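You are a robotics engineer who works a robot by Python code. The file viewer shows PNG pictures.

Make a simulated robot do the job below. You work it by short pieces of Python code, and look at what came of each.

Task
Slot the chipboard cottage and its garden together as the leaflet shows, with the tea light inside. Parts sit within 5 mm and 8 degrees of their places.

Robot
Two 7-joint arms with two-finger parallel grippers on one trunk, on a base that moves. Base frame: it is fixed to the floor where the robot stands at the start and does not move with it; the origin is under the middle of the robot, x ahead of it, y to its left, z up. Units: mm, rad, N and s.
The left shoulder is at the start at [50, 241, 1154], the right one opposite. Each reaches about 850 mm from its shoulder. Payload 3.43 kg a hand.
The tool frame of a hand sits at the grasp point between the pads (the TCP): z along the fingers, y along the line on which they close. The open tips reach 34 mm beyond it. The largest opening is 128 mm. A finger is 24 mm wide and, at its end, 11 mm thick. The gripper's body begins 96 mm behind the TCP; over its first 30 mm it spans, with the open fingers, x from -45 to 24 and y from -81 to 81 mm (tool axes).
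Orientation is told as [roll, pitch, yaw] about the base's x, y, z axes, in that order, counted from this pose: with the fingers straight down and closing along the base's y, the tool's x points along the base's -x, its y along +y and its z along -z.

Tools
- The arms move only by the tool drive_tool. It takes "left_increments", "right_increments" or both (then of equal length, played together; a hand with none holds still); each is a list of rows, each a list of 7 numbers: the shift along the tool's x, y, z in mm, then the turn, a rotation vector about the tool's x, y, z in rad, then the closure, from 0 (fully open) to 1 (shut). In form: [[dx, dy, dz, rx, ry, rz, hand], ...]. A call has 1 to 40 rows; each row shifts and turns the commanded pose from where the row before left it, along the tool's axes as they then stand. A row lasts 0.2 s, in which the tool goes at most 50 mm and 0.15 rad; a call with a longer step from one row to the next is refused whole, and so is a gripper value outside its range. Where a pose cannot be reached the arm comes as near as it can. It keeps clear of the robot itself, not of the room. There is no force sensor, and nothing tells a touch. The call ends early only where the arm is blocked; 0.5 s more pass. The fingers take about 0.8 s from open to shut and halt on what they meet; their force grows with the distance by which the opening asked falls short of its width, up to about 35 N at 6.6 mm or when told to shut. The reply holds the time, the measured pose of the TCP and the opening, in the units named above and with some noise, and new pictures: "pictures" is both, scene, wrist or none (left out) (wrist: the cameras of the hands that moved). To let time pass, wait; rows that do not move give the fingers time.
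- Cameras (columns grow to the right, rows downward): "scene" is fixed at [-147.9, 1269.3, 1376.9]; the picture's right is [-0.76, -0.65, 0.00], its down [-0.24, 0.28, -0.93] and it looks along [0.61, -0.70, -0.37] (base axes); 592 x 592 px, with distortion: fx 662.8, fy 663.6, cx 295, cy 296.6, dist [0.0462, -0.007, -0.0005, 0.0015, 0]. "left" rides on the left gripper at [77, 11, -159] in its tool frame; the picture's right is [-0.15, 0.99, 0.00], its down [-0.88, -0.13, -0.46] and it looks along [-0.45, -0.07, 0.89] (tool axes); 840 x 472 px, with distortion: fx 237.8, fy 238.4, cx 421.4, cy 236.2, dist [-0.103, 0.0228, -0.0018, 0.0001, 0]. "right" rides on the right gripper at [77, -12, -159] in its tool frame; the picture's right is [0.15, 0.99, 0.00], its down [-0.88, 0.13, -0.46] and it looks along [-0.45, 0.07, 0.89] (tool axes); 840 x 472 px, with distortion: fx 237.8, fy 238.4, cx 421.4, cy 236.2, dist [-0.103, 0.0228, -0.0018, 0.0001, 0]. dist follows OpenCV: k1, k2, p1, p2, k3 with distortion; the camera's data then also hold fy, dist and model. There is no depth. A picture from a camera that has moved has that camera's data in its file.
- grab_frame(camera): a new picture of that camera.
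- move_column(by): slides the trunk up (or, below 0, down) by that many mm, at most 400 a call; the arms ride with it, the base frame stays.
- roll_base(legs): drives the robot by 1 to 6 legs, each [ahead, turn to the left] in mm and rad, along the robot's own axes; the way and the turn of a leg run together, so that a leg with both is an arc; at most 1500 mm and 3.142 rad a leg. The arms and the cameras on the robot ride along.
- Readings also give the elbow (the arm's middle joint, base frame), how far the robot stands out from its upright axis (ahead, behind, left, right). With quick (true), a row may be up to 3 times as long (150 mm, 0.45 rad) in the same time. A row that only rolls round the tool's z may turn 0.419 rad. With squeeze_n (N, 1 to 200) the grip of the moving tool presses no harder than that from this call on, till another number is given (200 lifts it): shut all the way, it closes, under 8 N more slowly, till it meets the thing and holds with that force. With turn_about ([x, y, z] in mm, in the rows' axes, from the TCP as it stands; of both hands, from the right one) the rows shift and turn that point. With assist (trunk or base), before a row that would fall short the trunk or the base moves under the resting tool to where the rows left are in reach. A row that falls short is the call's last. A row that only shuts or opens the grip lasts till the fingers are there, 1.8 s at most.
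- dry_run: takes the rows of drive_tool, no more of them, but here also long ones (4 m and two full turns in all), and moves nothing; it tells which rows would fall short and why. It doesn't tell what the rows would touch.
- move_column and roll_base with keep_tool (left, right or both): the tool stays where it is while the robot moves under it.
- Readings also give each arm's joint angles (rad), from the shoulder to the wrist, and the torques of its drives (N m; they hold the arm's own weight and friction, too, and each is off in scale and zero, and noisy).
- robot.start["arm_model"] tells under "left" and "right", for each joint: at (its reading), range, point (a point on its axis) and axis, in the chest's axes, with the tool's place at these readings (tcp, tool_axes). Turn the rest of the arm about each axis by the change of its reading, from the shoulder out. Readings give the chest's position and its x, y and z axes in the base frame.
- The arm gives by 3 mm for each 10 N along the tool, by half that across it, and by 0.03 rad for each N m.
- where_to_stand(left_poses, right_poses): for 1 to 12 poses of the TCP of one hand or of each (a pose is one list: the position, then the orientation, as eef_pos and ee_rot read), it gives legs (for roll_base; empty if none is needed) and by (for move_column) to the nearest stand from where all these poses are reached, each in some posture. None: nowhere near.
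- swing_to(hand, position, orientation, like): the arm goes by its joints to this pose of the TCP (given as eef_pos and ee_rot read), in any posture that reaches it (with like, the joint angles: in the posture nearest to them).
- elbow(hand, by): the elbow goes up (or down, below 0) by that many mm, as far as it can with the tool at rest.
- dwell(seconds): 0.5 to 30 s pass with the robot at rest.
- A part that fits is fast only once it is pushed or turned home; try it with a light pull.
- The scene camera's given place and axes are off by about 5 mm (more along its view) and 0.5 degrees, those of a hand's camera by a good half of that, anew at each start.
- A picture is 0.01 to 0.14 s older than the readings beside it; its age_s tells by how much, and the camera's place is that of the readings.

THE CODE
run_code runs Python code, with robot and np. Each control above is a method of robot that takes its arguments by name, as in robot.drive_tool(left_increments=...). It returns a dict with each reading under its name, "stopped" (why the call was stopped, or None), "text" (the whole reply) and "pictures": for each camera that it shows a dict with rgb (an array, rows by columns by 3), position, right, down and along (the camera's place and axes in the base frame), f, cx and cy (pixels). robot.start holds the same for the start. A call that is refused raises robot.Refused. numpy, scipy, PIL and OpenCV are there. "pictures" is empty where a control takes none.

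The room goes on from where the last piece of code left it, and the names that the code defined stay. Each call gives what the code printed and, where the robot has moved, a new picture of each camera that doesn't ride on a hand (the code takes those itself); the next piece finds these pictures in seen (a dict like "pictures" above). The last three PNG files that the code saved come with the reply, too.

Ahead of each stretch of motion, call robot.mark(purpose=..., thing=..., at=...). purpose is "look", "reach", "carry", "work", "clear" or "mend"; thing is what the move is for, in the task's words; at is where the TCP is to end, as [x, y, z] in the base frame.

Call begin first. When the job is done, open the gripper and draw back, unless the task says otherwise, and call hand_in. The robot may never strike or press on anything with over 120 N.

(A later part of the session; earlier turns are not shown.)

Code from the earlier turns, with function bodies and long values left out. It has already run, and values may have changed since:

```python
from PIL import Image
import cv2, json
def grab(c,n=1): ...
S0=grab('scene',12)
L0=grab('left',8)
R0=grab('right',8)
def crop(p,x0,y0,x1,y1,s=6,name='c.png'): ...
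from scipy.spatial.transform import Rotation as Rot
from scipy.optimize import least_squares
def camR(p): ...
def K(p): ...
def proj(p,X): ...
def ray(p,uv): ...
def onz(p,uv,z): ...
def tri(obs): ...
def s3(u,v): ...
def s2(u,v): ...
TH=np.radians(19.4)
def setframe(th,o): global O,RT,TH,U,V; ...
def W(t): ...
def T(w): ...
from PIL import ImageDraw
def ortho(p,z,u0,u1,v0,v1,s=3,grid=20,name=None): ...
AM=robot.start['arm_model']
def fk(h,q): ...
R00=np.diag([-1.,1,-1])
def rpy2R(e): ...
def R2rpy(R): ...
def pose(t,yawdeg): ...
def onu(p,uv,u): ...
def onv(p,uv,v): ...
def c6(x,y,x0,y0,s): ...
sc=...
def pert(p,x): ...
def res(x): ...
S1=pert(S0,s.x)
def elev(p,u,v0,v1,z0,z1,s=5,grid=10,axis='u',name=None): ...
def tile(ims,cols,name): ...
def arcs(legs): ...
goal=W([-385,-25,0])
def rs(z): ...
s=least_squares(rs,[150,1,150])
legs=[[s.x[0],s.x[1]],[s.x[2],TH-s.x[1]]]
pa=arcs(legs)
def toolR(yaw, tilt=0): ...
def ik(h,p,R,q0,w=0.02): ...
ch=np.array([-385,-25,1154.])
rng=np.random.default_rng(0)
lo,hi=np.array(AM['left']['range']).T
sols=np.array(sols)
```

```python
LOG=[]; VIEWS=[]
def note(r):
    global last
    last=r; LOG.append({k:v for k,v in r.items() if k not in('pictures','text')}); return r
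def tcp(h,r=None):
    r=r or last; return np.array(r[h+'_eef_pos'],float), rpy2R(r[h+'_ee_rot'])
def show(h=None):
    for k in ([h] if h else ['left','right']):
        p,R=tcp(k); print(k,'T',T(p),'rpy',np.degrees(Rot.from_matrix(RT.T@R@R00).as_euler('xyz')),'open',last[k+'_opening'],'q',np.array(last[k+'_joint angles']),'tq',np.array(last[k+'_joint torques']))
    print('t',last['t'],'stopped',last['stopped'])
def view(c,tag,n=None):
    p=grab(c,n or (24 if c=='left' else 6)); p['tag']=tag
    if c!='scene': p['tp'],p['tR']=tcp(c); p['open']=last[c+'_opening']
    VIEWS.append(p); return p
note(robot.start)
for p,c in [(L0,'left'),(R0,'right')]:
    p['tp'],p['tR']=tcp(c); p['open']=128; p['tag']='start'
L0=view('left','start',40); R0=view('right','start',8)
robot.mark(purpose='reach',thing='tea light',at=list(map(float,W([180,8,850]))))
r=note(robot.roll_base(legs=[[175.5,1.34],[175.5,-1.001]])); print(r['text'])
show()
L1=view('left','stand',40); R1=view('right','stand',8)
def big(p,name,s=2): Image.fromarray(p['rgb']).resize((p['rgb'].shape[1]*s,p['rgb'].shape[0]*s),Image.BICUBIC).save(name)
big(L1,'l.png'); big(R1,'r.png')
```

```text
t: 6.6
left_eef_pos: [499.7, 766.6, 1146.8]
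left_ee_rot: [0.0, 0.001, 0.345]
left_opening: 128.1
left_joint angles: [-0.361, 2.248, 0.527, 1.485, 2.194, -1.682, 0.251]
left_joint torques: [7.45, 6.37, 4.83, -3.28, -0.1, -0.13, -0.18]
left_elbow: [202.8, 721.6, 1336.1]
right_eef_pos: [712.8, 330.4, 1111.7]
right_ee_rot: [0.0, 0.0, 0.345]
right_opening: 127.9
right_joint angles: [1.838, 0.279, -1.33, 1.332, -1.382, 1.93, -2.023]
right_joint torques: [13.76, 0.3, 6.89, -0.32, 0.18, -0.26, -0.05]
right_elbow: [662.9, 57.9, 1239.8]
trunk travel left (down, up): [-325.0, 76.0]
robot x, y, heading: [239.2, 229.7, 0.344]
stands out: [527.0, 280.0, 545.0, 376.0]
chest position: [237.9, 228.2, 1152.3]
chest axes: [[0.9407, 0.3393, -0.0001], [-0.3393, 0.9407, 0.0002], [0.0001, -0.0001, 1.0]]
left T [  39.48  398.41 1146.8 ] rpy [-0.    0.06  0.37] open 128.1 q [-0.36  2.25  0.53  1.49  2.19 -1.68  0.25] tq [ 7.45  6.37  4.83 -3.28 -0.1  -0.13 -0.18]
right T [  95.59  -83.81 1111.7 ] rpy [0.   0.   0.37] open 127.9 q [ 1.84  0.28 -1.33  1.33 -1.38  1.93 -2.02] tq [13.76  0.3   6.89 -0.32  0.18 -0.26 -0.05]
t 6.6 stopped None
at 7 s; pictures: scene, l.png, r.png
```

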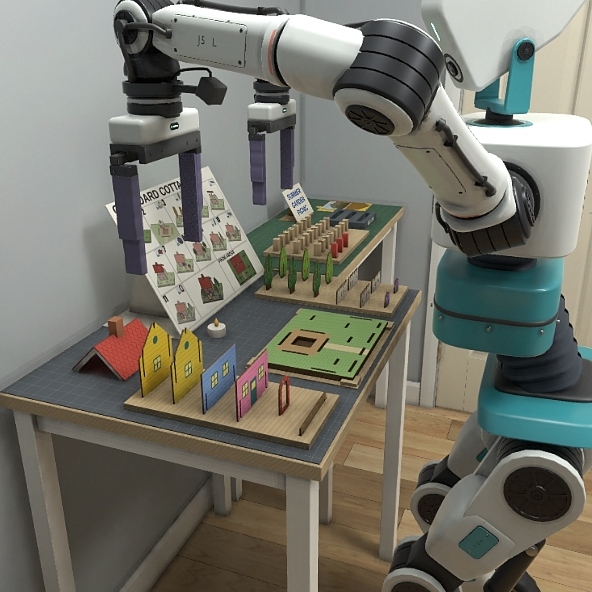

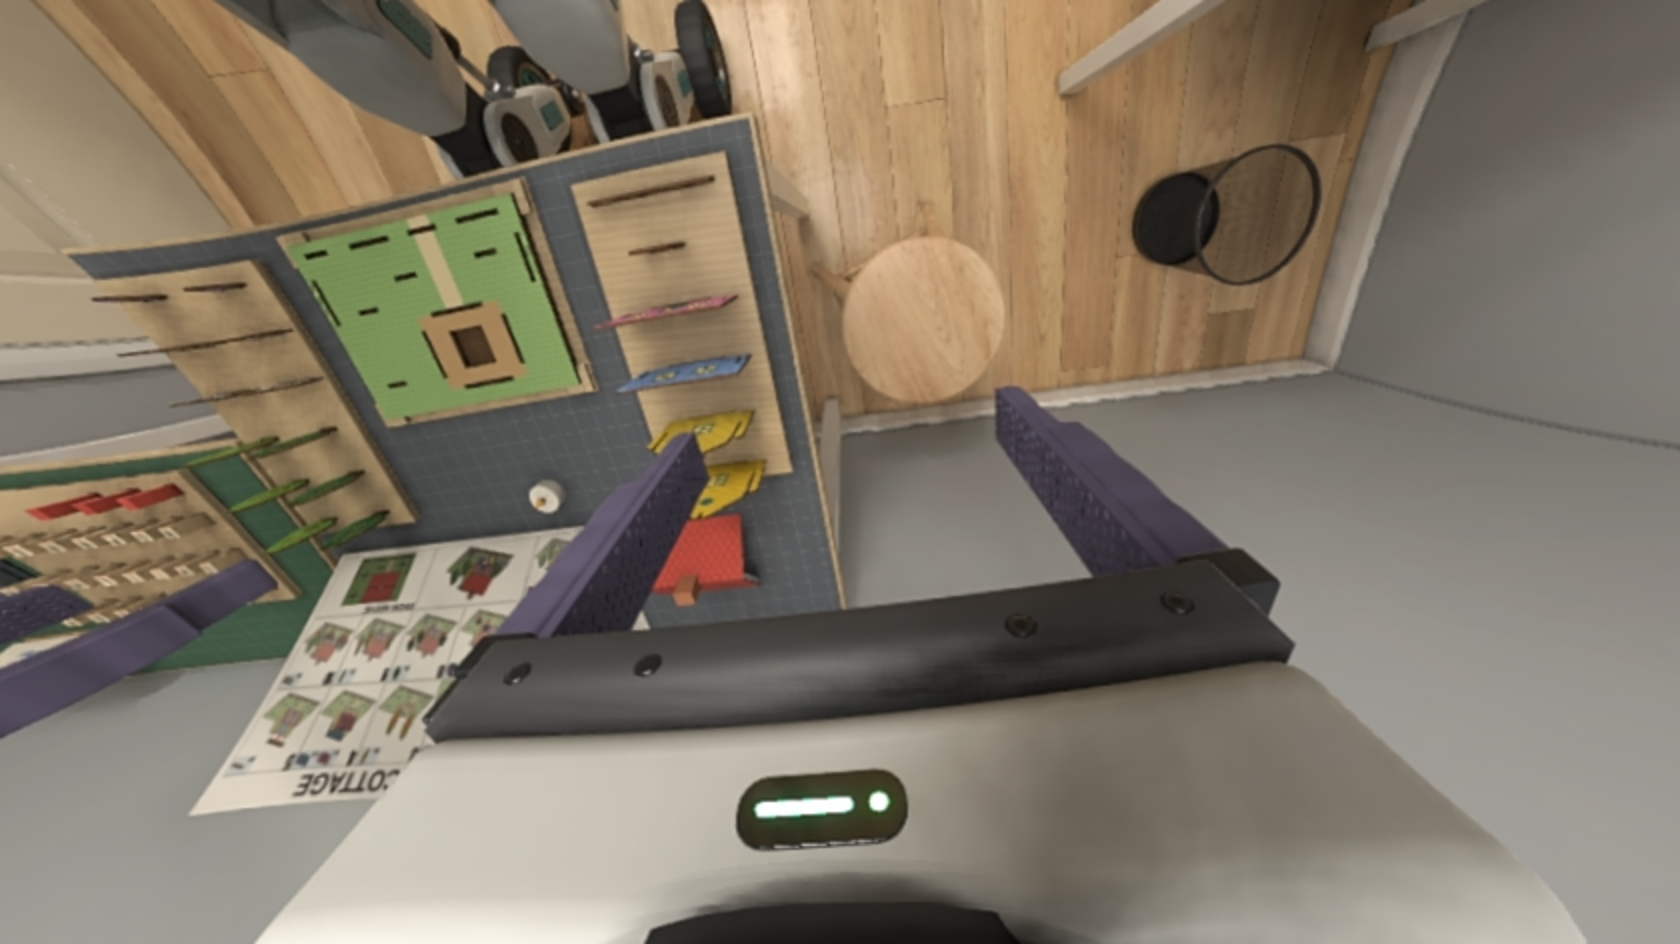

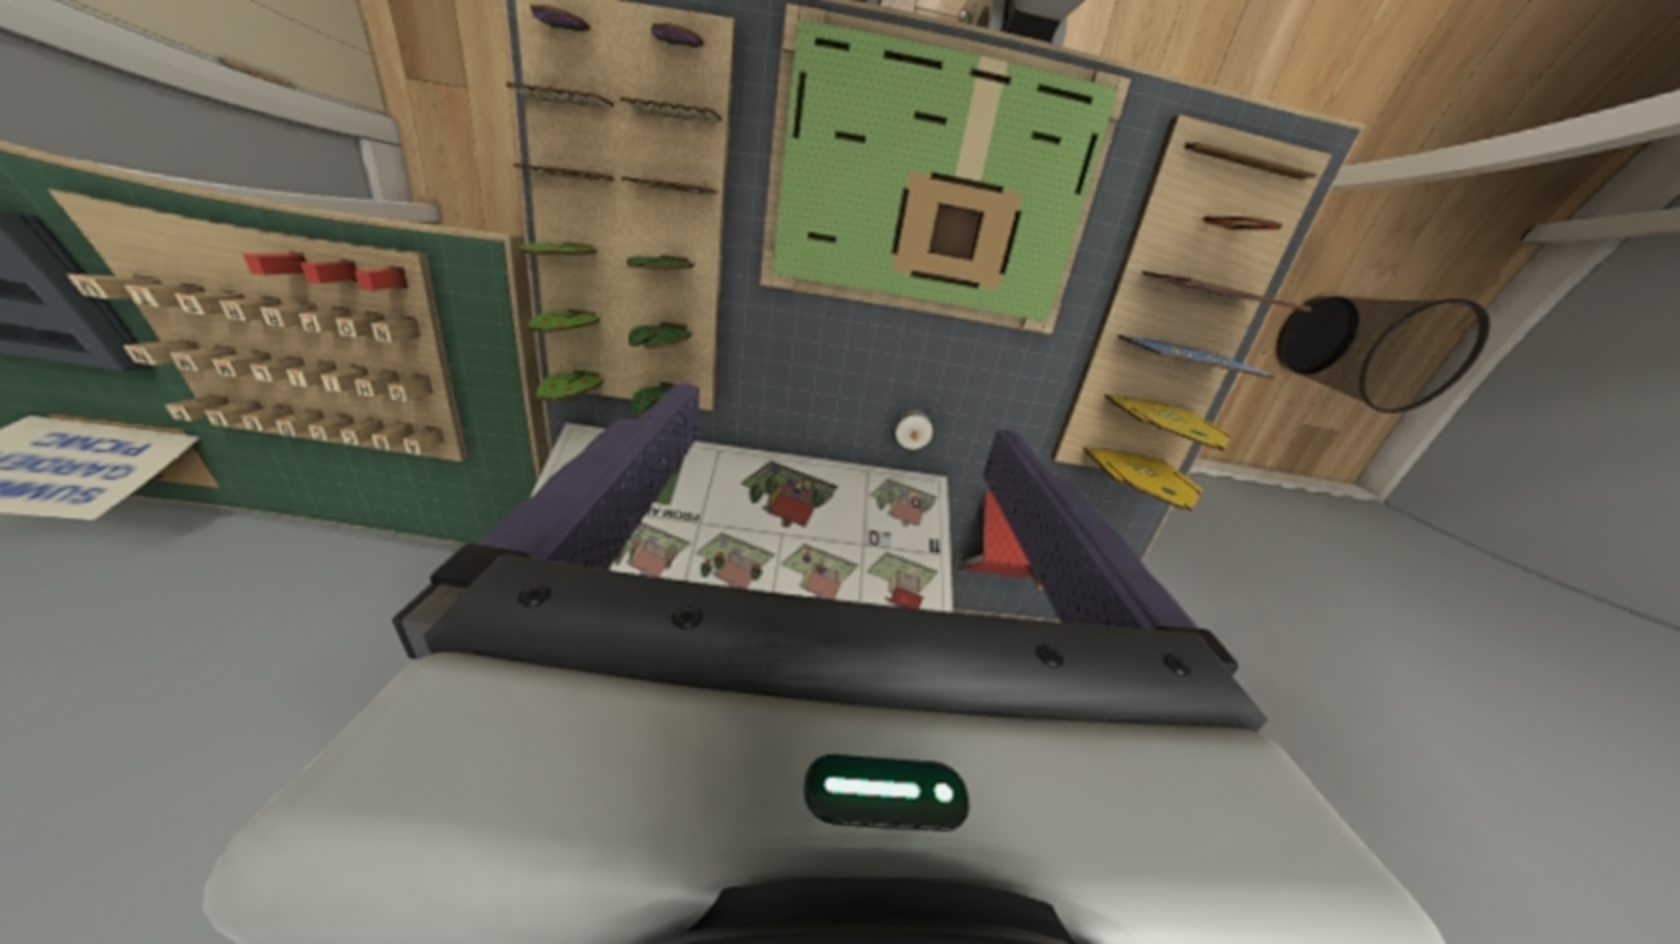

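```python
from scipy.special import erf
# name: u,v,axis(0: long along u, 1: along v),length
SL={'gL':[0,50,0,52],'gR':[0,-50,0,52],'wF':[-40,0,1,62],'wB':[40,0,1,62],'fL':[-73,96,0,46],'fR':[-73,-148,0,46],'fFL':[-117,61,1,46],'fFR':[-117,-63,1,46],'arch':[-117,0,1,32],'b1':[-80,-41,1,27],'b2':[-117,-127,1,27],'t1':[-85,56,1,24],'t2':[-56,-103,1,24],'t3':[24,-114,1,24]}
ZP=820.
def Phi(x): return .5*(1+erf(x/np.sqrt(2)))
def gray(p): 
    if 'g' not in p: p['g']=p['f32']@np.float32([.3,.59,.11])
    return p['g']
def fitslot(p,c,ax,L,z,search=0,regions=True,w0=4.,marg=4.5):
    c=np.array(c[:2],float); g=gray(p); e=np.eye(2)[ax]; n=np.eye(2)[1-ax]
    def pix(c,m):
        cs=np.array([c+a*(L/2+m)*e+b*(w0/2+m)*n for a in(-1,1) for b in(-1,1)])
        uv=proj(p,W(np.c_[cs,np.full(4,z)]))
        if uv.min()<1 or uv[:,0].max()>g.shape[1]-2 or uv[:,1].max()>g.shape[0]-2: return None
        x0,y0=np.floor(uv.min(0)).astype(int); x1,y1=np.ceil(uv.max(0)).astype(int)
        X,Y=np.meshgrid(np.arange(x0,x1+1),np.arange(y0,y1+1)); P=np.c_[X.ravel(),Y.ravel()]
        t=T(onz(p,P,z))[:,:2]; s=(t-c)@e; q=(t-c)@n; k=(abs(s)<L/2+m)&(abs(q)<w0/2+m)
        return t[k],s[k],q[k],g[P[k,1],P[k,0]]
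    if search:
        o=pix(c,search+2)
        if o is None: return None
        t,s,q,I=o; best=None
        for ds in np.arange(-search,search+.1,1):
            for dq in np.arange(-search,search+.1,1):
                k=(abs(s-ds)<L/2)&(abs(q-dq)<w0/2)
                if k.sum()>3 and (best is None or I[k].mean()<best[0]): best=(I[k].mean(),ds,dq)
        c=c+best[1]*e+best[2]*n
    # pixel footprint
    uv0=proj(p,W([*c,z]))[0]; J=np.array([proj(p,W([*(c+d),z]))[0]-uv0 for d in (e,n)]).T; Ji=np.linalg.inv(J)
    ps,pq=np.linalg.norm(Ji,axis=1)
    o=pix(c,max(marg,2.5*max(ps,pq)))
    if o is None: return None
    t,s,q,I=o
    off=(c-np.array(cfix)) if (cfix:=None) else 0
    def model(x,full=False):
        s0,q0,Lx,w,sg,an=x; qq=q-q0-an*(s-s0); ss=s-s0
        al=(Phi((ss+Lx/2)/(sg*ps))-Phi((ss-Lx/2)/(sg*ps)))*(Phi((qq+w/2)/(sg*pq))-Phi((qq-w/2)/(sg*pq)))
        side=Phi(qq/(sg*pq)); B=[side,1-side]
        if regions=='path':
            pa=Phi((ss+11)/(sg*ps))-Phi((ss-11)/(sg*ps)); B+=[pa*side,pa*(1-side)]
        A=np.array([b*(1-al) for b in B]).T; y=I-al*DARK
        co=np.linalg.lstsq(A,y,rcond=None)[0]; r=A@co-y
        if full: return r,co
        return r
    so=least_squares(model,[0,0,L,w0,.7,0],x_scale=[1,1,1,1,.3,.03],bounds=([-9,-9,L*.5,1,.3,-.2],[9,9,L*1.5,9,2.5,.2]))
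    s0,q0,Lx,w,sg,an=so.x; cc=c+s0*e+q0*n; r,co=model(so.x,True)
    return dict(c=cc,uv=proj(p,W([*cc,z]))[0],L=Lx,w=w,sg=sg,an=an,rms=np.sqrt(np.mean(r**2))/max(1,(co[:2].mean()-DARK)),ps=ps,pq=pq,bg=co[:2].mean())
DARK=18.
def fitplate(p,names=None,search=0,verbose=True):
    out={}
    for k in names or SL:
        u,v,ax,L=SL[k]
        f=fitslot(p,[u,v],ax,L,ZP,search,regions='path' if k in('arch','wF') else True)
        if f is None: continue
        out[k]=f
        if verbose: print('%5s d=%6.2f %6.2f L=%.1f w=%.2f sg=%.2f an=%.3f rms=%.3f px=%.2f'%(k,*(f['c']-[u,v]),f['L'],f['w'],f['sg'],f['an'],f['rms'],f['pq']))
    return out
for p in [L0,R0,L1,R1]:
    print(p['name'],p['tag']); p['fit']=fitplate(p,search=6)
```

```text
left start
   gL d= -0.31  -0.33 L=52.7 w=4.23 sg=0.76 an=0.009 rms=0.029 px=2.27
   gR d= -0.08   0.30 L=52.9 w=4.62 sg=0.73 an=0.005 rms=0.028 px=2.48
   wF d=  0.36  -0.45 L=63.3 w=4.29 sg=0.74 an=-0.002 rms=0.033 px=2.35
   wB d= -0.24   0.19 L=62.5 w=4.52 sg=0.72 an=-0.005 rms=0.027 px=2.66
   fL d= -0.21  -0.02 L=46.1 w=4.34 sg=0.80 an=0.000 rms=0.034 px=2.08
   fR d=  3.25   1.71 L=45.2 w=9.00 sg=1.55 an=-0.200 rms=0.104 px=2.65
  fFL d= -0.77   0.82 L=46.6 w=4.32 sg=0.75 an=-0.005 rms=0.033 px=2.05
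  fFR d=  0.02  -0.30 L=46.7 w=4.44 sg=0.77 an=-0.010 rms=0.030 px=2.17
 arch d= -0.40  -0.73 L=33.0 w=4.52 sg=0.75 an=-0.001 rms=0.034 px=2.11
   b1 d= -0.40  -0.38 L=27.3 w=4.28 sg=0.75 an=-0.018 rms=0.029 px=2.26
   b2 d= 13.05   0.37 L=29.8 w=9.00 sg=1.87 an=-0.200 rms=0.116 px=2.25
   t1 d=  0.04  -0.07 L=25.2 w=4.45 sg=0.75 an=-0.009 rms=0.029 px=2.15
   t2 d= -0.09   0.20 L=24.3 w=4.20 sg=0.72 an=-0.017 rms=0.022 px=2.41
   t3 d= -0.36  -0.27 L=25.3 w=4.19 sg=0.68 an=-0.011 rms=0.021 px=2.72
right start
   gL d= -2.39  -3.89 L=51.9 w=4.47 sg=0.71 an=-0.001 rms=0.022 px=2.65
   gR d= -2.73  -3.36 L=51.6 w=4.26 sg=0.63 an=-0.000 rms=0.032 px=2.49
   wF d= -1.82  -3.48 L=62.5 w=4.52 sg=0.77 an=0.003 rms=0.032 px=2.64
   wB d= -2.97  -3.80 L=61.9 w=4.12 sg=0.70 an=0.007 rms=0.028 px=3.03
   fL d= -1.48  -2.86 L=45.4 w=4.21 sg=0.66 an=-0.004 rms=0.046 px=2.53
   fR d= -2.17  -1.15 L=45.1 w=4.07 sg=0.60 an=-0.002 rms=0.131 px=2.22
  fFL d= -1.81  -1.40 L=46.4 w=4.39 sg=0.78 an=0.002 rms=0.027 px=2.32
  fFR d= -2.11  -2.58 L=46.4 w=4.31 sg=0.69 an=0.005 rms=0.027 px=2.29
 arch d= -1.94  -3.02 L=32.6 w=4.32 sg=0.69 an=0.011 rms=0.027 px=2.30
   b1 d= -2.52  -2.98 L=26.8 w=4.44 sg=0.72 an=0.012 rms=0.025 px=2.45
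   b2 d= -2.25  -2.18 L=26.9 w=4.24 sg=0.70 an=0.011 rms=0.028 px=2.28
   t1 d= -1.19  -2.44 L=24.8 w=4.35 sg=0.67 an=0.004 rms=0.023 px=2.45
   t2 d= -2.92  -2.96 L=25.0 w=4.42 sg=0.76 an=0.019 rms=0.023 px=2.54
   t3 d= -4.64 -15.00 L=31.5 w=9.00 sg=2.12 an=0.200 rms=0.181 px=2.92
left stand
   gL d=  1.14   2.16 L=52.6 w=4.55 sg=0.69 an=0.004 rms=0.028 px=2.43
   gR d=  1.60   2.98 L=52.6 w=4.27 sg=0.66 an=0.006 rms=0.030 px=2.66
   wF d=  1.69   2.12 L=62.1 w=4.42 sg=0.74 an=-0.004 rms=0.030 px=1.92
   wB d=  1.11   2.74 L=62.5 w=4.45 sg=0.74 an=-0.006 rms=0.031 px=2.16
   fL d=  1.30   2.40 L=46.1 w=4.26 sg=0.63 an=0.005 rms=0.078 px=2.19
   fR d=  2.99   4.78 L=46.4 w=3.99 sg=0.65 an=0.001 rms=0.077 px=2.65
  fFL d=  0.88   3.42 L=46.5 w=4.62 sg=0.72 an=-0.007 rms=0.039 px=1.68
  fFR d=  1.64   2.44 L=46.0 w=4.72 sg=0.71 an=-0.004 rms=0.031 px=1.71
 arch d=  1.36   1.90 L=32.4 w=4.64 sg=0.71 an=-0.001 rms=0.033 px=1.70
   b1 d=  1.20   2.66 L=26.3 w=4.52 sg=0.65 an=-0.006 rms=0.032 px=1.82
   b2 d=  2.06   2.92 L=26.1 w=4.62 sg=0.60 an=-0.012 rms=0.032 px=1.71
   t1 d=  1.75   2.51 L=24.4 w=4.78 sg=0.72 an=0.001 rms=0.034 px=1.77
   t2 d=  1.52   3.05 L=24.3 w=4.41 sg=0.65 an=0.002 rms=0.028 px=1.92
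   t3 d=  0.92   2.40 L=25.1 w=4.43 sg=0.73 an=-0.001 rms=0.017 px=2.19
right stand
   gL d= -1.38  -0.99 L=52.5 w=4.82 sg=0.70 an=-0.004 rms=0.034 px=1.82
   gR d= -1.21   0.06 L=52.5 w=4.83 sg=0.78 an=-0.003 rms=0.029 px=1.72
   wF d= -0.76  -0.43 L=62.5 w=4.68 sg=0.82 an=0.001 rms=0.033 px=1.51
   wB d= -1.55  -0.73 L=62.5 w=4.60 sg=0.83 an=-0.001 rms=0.034 px=1.69
   fL d= -0.37  -0.22 L=46.3 w=4.82 sg=0.68 an=-0.007 rms=0.037 px=1.78
   fR d= -0.48   2.13 L=46.7 w=4.80 sg=0.76 an=0.001 rms=0.040 px=1.59
  fFL d= -1.08   1.12 L=46.4 w=4.84 sg=0.74 an=0.001 rms=0.035 px=1.36
  fFR d= -1.06   0.38 L=46.2 w=4.98 sg=0.69 an=-0.001 rms=0.039 px=1.32
 arch d= -1.01  -0.19 L=32.6 w=4.82 sg=0.76 an=0.007 rms=0.039 px=1.34
   b1 d= -1.41   0.00 L=26.4 w=4.86 sg=0.75 an=0.004 rms=0.029 px=1.41
   b2 d= -1.08   0.91 L=26.6 w=4.84 sg=0.71 an=0.000 rms=0.033 px=1.31
   t1 d= -0.36   0.18 L=24.7 w=4.92 sg=0.77 an=-0.006 rms=0.035 px=1.43
   t2 d= -1.54   0.71 L=24.8 w=4.76 sg=0.77 an=-0.003 rms=0.030 px=1.44
   t3 d= -2.39  -0.45 L=24.6 w=4.70 sg=0.76 an=0.007 rms=0.031 px=1.62
at 7 s; pictures: none, as the robot has not moved
```

```python
HE0={}
for c,ps in [('left',[L0,L1]),('right',[R0,R1])]:
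    ts=[p['tR'].T@(p['position']-p['tp']) for p in ps]; Rs=[camR(p)@p['tR'] for p in ps]
    HE0[c]=(np.mean(ts,0),Rot.from_matrix(np.array(Rs)).mean().as_matrix()); print(c,ts,HE0[c][1])
HE={'left':np.zeros(6),'right':np.zeros(6)}
def heof(c,x=None):
    x=HE[c] if x is None else x
    return HE0[c][0]+x[:3], HE0[c][1]@Rot.from_rotvec(x[3:]).as_matrix().T
def tpose(p,d=None):
    d=p.get('d',np.zeros(6)) if d is None else d
    return p['tp']+d[:3], Rot.from_rotvec(d[3:]).as_matrix()@p['tR']
def camof(p,he=None,d=None):
    tp,tR=tpose(p,d); t,Rc=heof(p['name'],he)
    q={k:p[k] for k in('f','fy','cx','cy','dist')}
    q['position']=tp+tR@t; q['right'],q['down'],q['along']=Rc@tR.T; return q
def upd(p): p.update(camof(p)); return p
LM={k:np.array([v[0],v[1],0.]) for k,v in SL.items()}   # landmarks: u,v,dz ; plane group
GRP={k:'plate' for k in SL}; ZG={'plate':820.}
def good(p,thr=0.06):
    p['obs']={k:f['uv'] for k,f in p['fit'].items() if f['rms']<thr and abs(f['w']-4.6)<1.2 and abs(f['L']-SL[k][3]-.4)<1.8 and abs(f['an'])<0.04}
    return p['obs']
BV=[L0,R0,L1,R1]
for p in BV: good(p)
SIG=np.array([.45,.45,.45,.0007,.0007,.0007])
def BA(verbose=True,sp=0.12):
    global ZP
    ks=[k for k in LM if any(k in p['obs'] for p in BV)]; gs=sorted(set(GRP[k] for k in ks)); nk=len(ks); ng=len(gs)
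    x0=np.r_[HE['left'],HE['right'],[ZG[g] for g in gs],np.concatenate([LM[k][:2] for k in ks]),np.concatenate([p.get('d',np.zeros(6)) for p in BV])]
    o1=12+ng; o2=o1+2*nk
    idx=[[ks.index(k) for k in p['obs']] for p in BV]; gi=np.array([gs.index(GRP[k]) for k in ks]); ob=[np.array(list(p['obs'].values())).reshape(-1,2) for p in BV]
    def f(x):
        he={'left':x[:6],'right':x[6:12]}; X=W(np.c_[x[o1:o2].reshape(-1,2),x[12:o1][gi]]); r=[]
        for i,p in enumerate(BV):
            d=x[o2+6*i:o2+6*i+6]
            r.append(((proj(camof(p,he[p['name']],d),X[idx[i]])-ob[i])/sp).ravel()); r.append(d/SIG)
        r.append(x[:12]/np.tile([3,3,3,.006,.006,.006],2))
        for c in he: r.append(np.atleast_1d(extra(c,he[c])))
        return np.concatenate(r)
    s=least_squares(f,x0,loss='soft_l1',f_scale=2,x_scale='jac'); x=s.x
    sd=np.sqrt(np.diag(np.linalg.pinv(s.jac.T@s.jac)))
    HE['left'],HE['right']=x[:6].copy(),x[6:12].copy()
    for i,g in enumerate(gs): ZG[g]=x[12+i]
    ZP=ZG['plate']
    for i,k in enumerate(ks):
        LM[k][:2]=x[o1+2*i:o1+2*i+2]
        if k in SL: SL[k][:2]=LM[k][:2]
    sc_=np.array([1,1,1,1e3,1e3,1e3])
    for i,p in enumerate(BV):
        p['d']=x[o2+6*i:o2+6*i+6].copy(); upd(p)
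        e=proj(p,W(np.array([[*LM[k][:2],ZG[GRP[k]]] for k in p['obs']])))-ob[i]
        if verbose: print(p['name'],p['tag'],len(e),'d',p['d']*sc_,'rms %.3f max %.2f'%(np.sqrt((e**2).mean()),abs(e).max()))
    print('HE L',HE['left']*sc_,'+-',sd[:6]*sc_); print('HE R',HE['right']*sc_,'+-',sd[6:12]*sc_); print(ZG,sd[12:o1])
    if verbose: print({k:LM[k][:2].round(2).tolist() for k in ks})
def extra(c,he): return np.zeros(0)
BA()
tile([ortho(p,823,140,220,-30,50,8,10) for p in [L0,L1,R1,S1]],4,'o1.png')
```

```text
left [array([  78.54,   11.56, -157.47]), array([  79.69,   11.69, -158.72])] [[-0.15  0.99  0.  ]
 [-0.88 -0.13 -0.46]
 [-0.45 -0.07  0.89]]
right [array([  77.1 ,  -11.24, -159.91]), array([  78.72,  -11.77, -158.8 ])] [[ 0.15  0.99  0.  ]
 [-0.88  0.13 -0.46]
 [-0.45  0.07  0.89]]
left start 12 d [-0.15  0.03 -0.18  0.04  0.17 -0.36] rms 0.039 max 0.08
right start 12 d [ 0.18 -0.01 -0.04 -0.05 -0.18 -0.3 ] rms 0.034 max 0.11
left stand 12 d [ 0.15  0.05  0.15 -0.02 -0.18  0.3 ] rms 0.036 max 0.09
right stand 14 d [-0.18 -0.07  0.06  0.    0.12  0.34] rms 0.034 max 0.09
HE L [-0.2   1.46  0.95  1.81  0.71  3.26] +- [1.99 1.9  2.22 1.54 1.73 2.22]
HE R [ 0.49 -0.95 -0.96  1.36 -5.4  -3.1 ] +- [2.39 2.44 2.21 1.44 1.94 2.16]
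{'plate': np.float64(815.7238056158102)} [2.46]
{'gL': [0.59, 49.49], 'gR': [0.85, -50.73], 'wF': [-39.2, -0.83], 'wB': [40.9, -0.6], 'fL': [-72.53, 96.39], 'fR': [-71.92, -148.06], 'fFL': [-117.5, 62.15], 'fFR': [-117.18, -63.98], 'arch': [-117.29, -0.89], 'b1': [-80.21, -41.92], 'b2': [-117.03, -128.17], 't1': [-84.45, 56.22], 't2': [-55.9, -104.03], 't3': [24.23, -115.96]}
at 7 s; pictures: none, as the robot has not moved
```

```python
for c in ['left','right']:
    for k in range(2):
        p=robot.grab_frame(camera=c)['pictures'][c]; tp,tR=tcp(c)
        print(c,p['position'],tR.T@(p['position']-tp),(camR(p)@tR).round(4).tolist())
    print('HE0',HE0[c][1].round(4).tolist())
    q=np.array(last[c+'_joint angles']); pp,RR,_=fk(c,q); Cx=np.array(last['chest axes']).T
    print(Cx@pp+last['chest position'],last[c+'_eef_pos'])
print(last['pictures'].keys(), seen.keys())
print(robot.grab_frame(camera='left')['taken'])
print([m for m in dir(robot) if not m.startswith('_')])
```

```text
left [ 420.9  750.7 1305.6] [  79.69   11.69 -158.72] [[-0.146, 0.9893, -0.0006], [-0.8799, -0.1301, -0.4571], [-0.4523, -0.0662, 0.8894]]
left [ 420.9  750.7 1305.6] [  79.69   11.69 -158.72] [[-0.146, 0.9893, -0.0006], [-0.8799, -0.1301, -0.4571], [-0.4523, -0.0662, 0.8894]]
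HE0 [[-0.1463, 0.9892, 0.0], [-0.88, -0.1302, -0.4567], [-0.4518, -0.0669, 0.8896]]
[ 499.79  766.99 1144.36] [499.7, 766.6, 1146.8]
right [ 642.7  292.7 1270.5] [  78.72  -11.77 -158.8 ] [[0.1475, 0.9891, 0.0], [-0.8807, 0.1314, -0.4551], [-0.4501, 0.0671, 0.8904]]
right [ 642.7  292.7 1270.5] [  78.72  -11.77 -158.8 ] [[0.1475, 0.9891, 0.0], [-0.8807, 0.1314, -0.4551], [-0.4501, 0.0671, 0.8904]]
HE0 [[0.147, 0.9891, 0.0], [-0.8808, 0.1309, -0.455], [-0.4501, 0.0669, 0.8905]]
[ 712.47  330.4  1110.09] [712.8, 330.4, 1111.7]
dict_keys(['scene']) dict_keys(['scene'])

['Refused', 'start']
at 7 s; pictures: none, as the robot has not moved
```

View /workdir/runs/start0/o1.png

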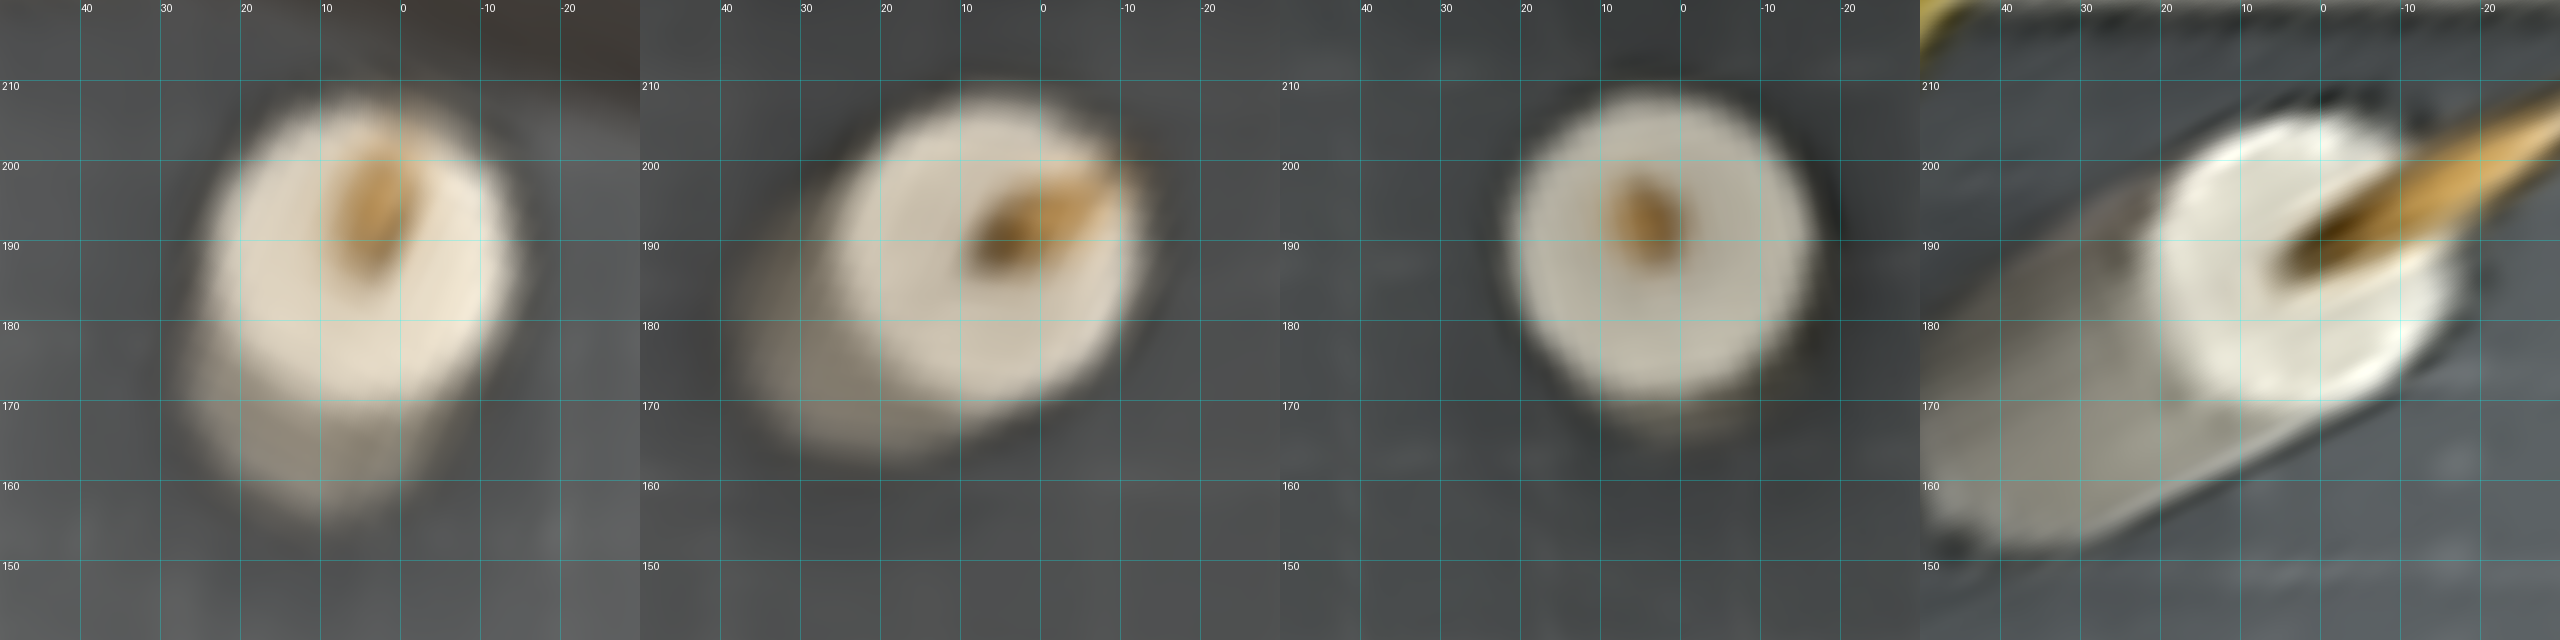

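```python
from scipy.spatial.transform import Slerp
# keep both pose sources; use their mean
RAW={'left':[],'right':[]}
def fuse(p):
    t,Rc=HE0[p['name']]; Rt=Rc.T@p['cR0']; Rt=Rt.T
    p['tR_c']=Rt; p['tp_c']=p['cp0']-Rt@t
    p['tR']=Rot.from_matrix(np.array([Rt,p['tR_e']])).mean().as_matrix(); p['tp']=(p['tp_c']+p['tp_e'])/2
def view(c,tag,n=None):
    p=grab(c,n or (30 if c=='left' else 6)); p['tag']=tag
    if c!='scene':
        p['tp_e'],p['tR_e']=tcp(c); p['open']=last[c+'_opening']; p['cp0']=p['position'].copy(); p['cR0']=camR(p)
        p['cmd']=(CMD[c][0].copy(),CMD[c][1].copy()); p['q']=np.array(last[c+'_joint angles'])
        RAW[c].append((p['tR_e'].T@(p['cp0']-p['tp_e']),p['cR0']@p['tR_e'])); fuse(p); upd(p); p['obs']={}
    else:
        for k in('position','right','down','along'): p[k]=S1[k]
    VIEWS.append(p); return p
for p in BV: p['tp_e'],p['tR_e']=p['tp'],p['tR']
hd=0.3448
CMD={h:[tcp(h)[0],rpy2R([0,0,hd])] for h in('left','right')}
GRIP={'left':0.,'right':0.}
def clos(mm): return float(np.clip(1-mm/128,0,1))
def plan(h,wps,v=40,w=0.135,blend=40,vend=None,grip=None,gfrac=(0,1),start=None):
    # wps: list of (world pos, R) commanded; returns rows and end pose
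    p0,R0_=start or CMD[h]
    P=[p0]+[np.array(a,float) for a,b in wps]; Rs=[R0_]+[b for a,b in wps]
    # dense polyline
    D=[P[0]]; Q=[Rs[0]]
    for i in range(len(P)-1):
        rv=Rot.from_matrix(Rs[i].T@Rs[i+1]).as_rotvec(); n=max(2,int(np.ceil(max(np.linalg.norm(P[i+1]-P[i]),np.linalg.norm(rv)*v/w))))
        for k in range(1,n+1):
            D.append(P[i]+(P[i+1]-P[i])*k/n); Q.append(Rs[i]@Rot.from_rotvec(rv*k/n).as_matrix())
    D=np.array(D); rvq=Rot.from_matrix(np.array([Rs[0].T@q for q in Q])).as_rotvec(); N=len(D)
    if blend and len(P)>2:
        X=np.c_[D,rvq]; Y=X.copy()
        for i in range(N):
            m=min(blend//2,i,N-1-i); Y[i]=X[i-m:i+m+1].mean(0)
        D=Y[:,:3]; rvq=Y[:,3:]
    ds=np.maximum(np.linalg.norm(np.diff(D,axis=0),axis=1),np.linalg.norm(np.diff(rvq,axis=0),axis=1)*v/w); s=np.r_[0,np.cumsum(ds)]; Ltot=s[-1]
    vend=vend or v/4; n=1
    while True:
        k=np.arange(n); st=np.minimum(np.minimum(v*(k+1)/3,vend+(n-1-k)*v/3),v)
        if st.sum()>=Ltot: break
        n+=1
    ss=np.cumsum(st)/st.sum()*Ltot; rows=[]; pc,Rc=p0,R0_; g0=GRIP[h]; g1=g0 if grip is None else grip
    for j,x in enumerate(ss):
        pn=np.array([np.interp(x,s,D[:,i]) for i in range(3)]); Rn=Rs[0]@Rot.from_rotvec([np.interp(x,s,rvq[:,i]) for i in range(3)]).as_matrix()
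        fr=np.clip(((j+1)/n-gfrac[0])/(gfrac[1]-gfrac[0]),0,1)
        rows.append([*map(float,Rc.T@(pn-pc)),*map(float,Rot.from_matrix(Rc.T@Rn).as_rotvec()),float(g0+(g1-g0)*fr)]); pc,Rc=pn,Rn
    return rows
def integ(h,rows):
    p,R=CMD[h]
    for r in rows: p=p+R@np.array(r[:3]); R=R@Rot.from_rotvec(r[3:6]).as_matrix()
    CMD[h]=[p,R]; GRIP[h]=rows[-1][6]
def run(h,rows,**kw):
    r=note(robot.drive_tool(**{h+'_increments':rows},**kw)); integ(h,rows)
    if r['stopped']: print('STOPPED',r['stopped'],r['text'])
    p,R=tcp(h); print('  meas-cmd',(p-CMD[h][0])@RT,'rot mrad',Rot.from_matrix(R@CMD[h][1].T).as_rotvec()@RT*1e3); show(h); return r
def dry(h,rows): print(robot.dry_run(**{h+'_increments':rows})['text'])
def mark(purpose,thing,t): robot.mark(purpose=purpose,thing=thing,at=[float(x) for x in W(t)])
rows=plan('right',[(W([191,3.3,900]),toolR(0))],grip=clos(62)); print(len(rows)); dry('right',rows+plan('right',[(W([191,3.3,843]),toolR(0))],start=(W([191,3.3,900]),toolR(0))))
```

```text
9
every row is in reach
at 7 s; pictures: scene
```

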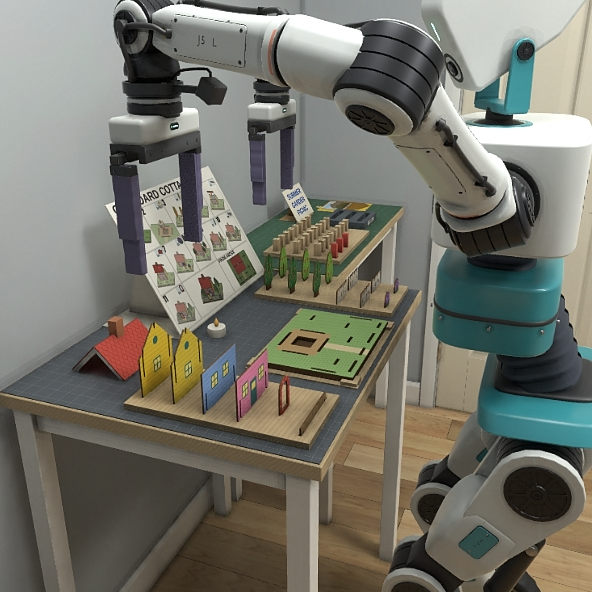

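```python
mark('reach','tea light',[191,3.3,843])
run('right',rows)
R2=view('right','above tea'); R2['fit']=fitplate(R2,search=3); big(R2,'r.png')
```

```text
meas-cmd [-0.21 -0.73 -1.  ] rot mrad [ 2.   -1.    2.41]
right T [190.79   2.57 899.  ] rpy [ 0.11 -0.06  0.14] open 61.4 q [ 1.55 -0.13 -1.61  0.67 -1.56  1.53 -2.33] tq [16.16  0.39  5.43  0.4   0.05 -0.37  0.  ]
t 8.8 stopped None
   wB d=  0.92   0.13 L=63.2 w=5.35 sg=0.77 an=-0.004 rms=0.040 px=0.71
at 9 s; pictures: scene, r.png
```

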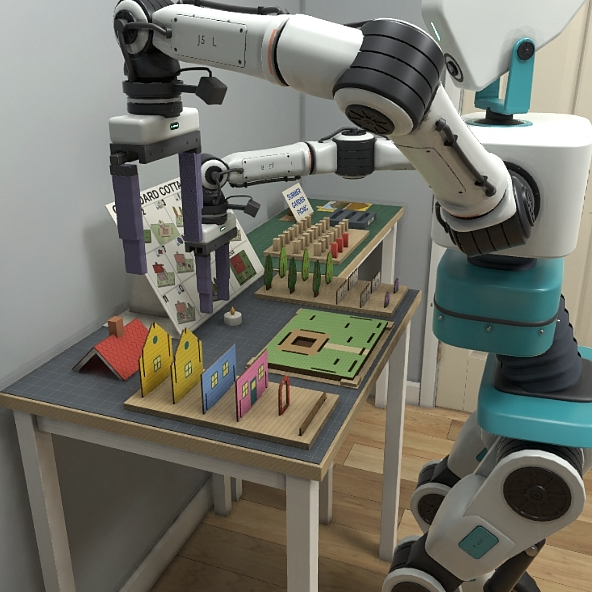

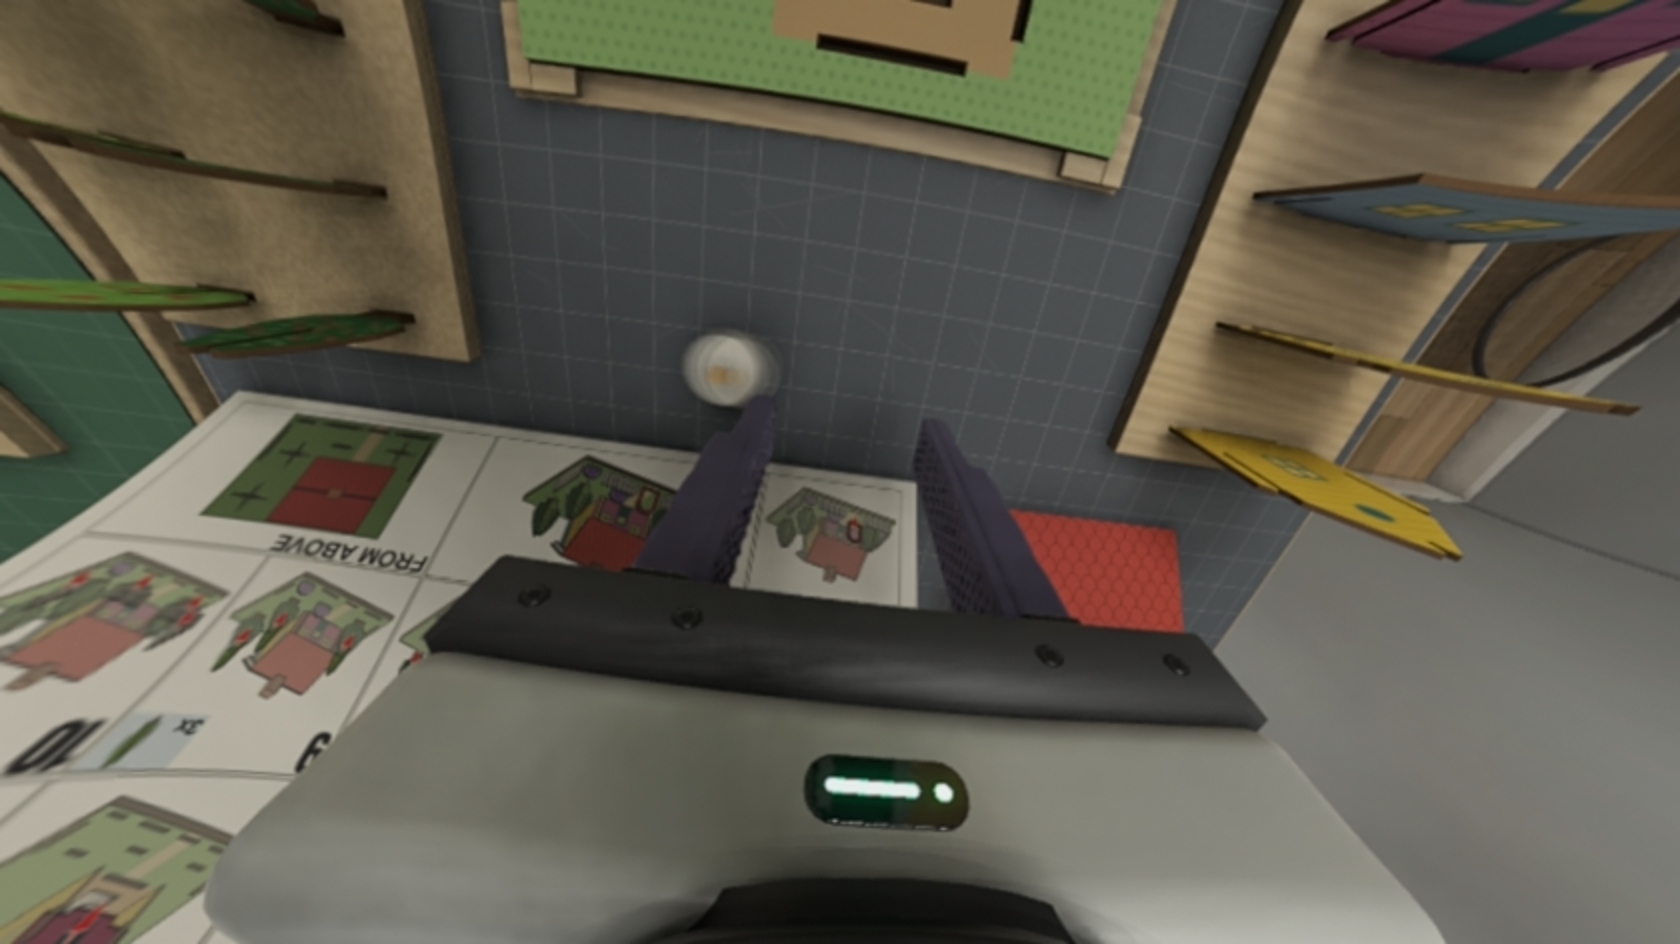

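```python
a=grab('right',1); b=grab('right',1); c=grab('right',1)
R2=view('right','above tea'); R2['fit']=fitplate(R2,search=3); big(R2,'r.png')
S2=view('scene','s2',8); L2=view('left','stand2')
for x in (a,b,c): x.update({k:R2[k] for k in('position','right','down','along')})
tile([ortho(p,819,130,240,-110,20,5,10) for p in [a,c,R2,S2,L2]],3,'o1.png')
d=np.abs(S2['f32']-S0['f32']).max(2); Image.fromarray(np.clip(d*4,0,255).astype(np.uint8)).resize((1184,1184)).save('d.png')
```

```text
wB d=  0.94   0.03 L=63.1 w=5.36 sg=0.75 an=-0.005 rms=0.040 px=0.71
at 9 s; pictures: r.png, o1.png, d.png
```

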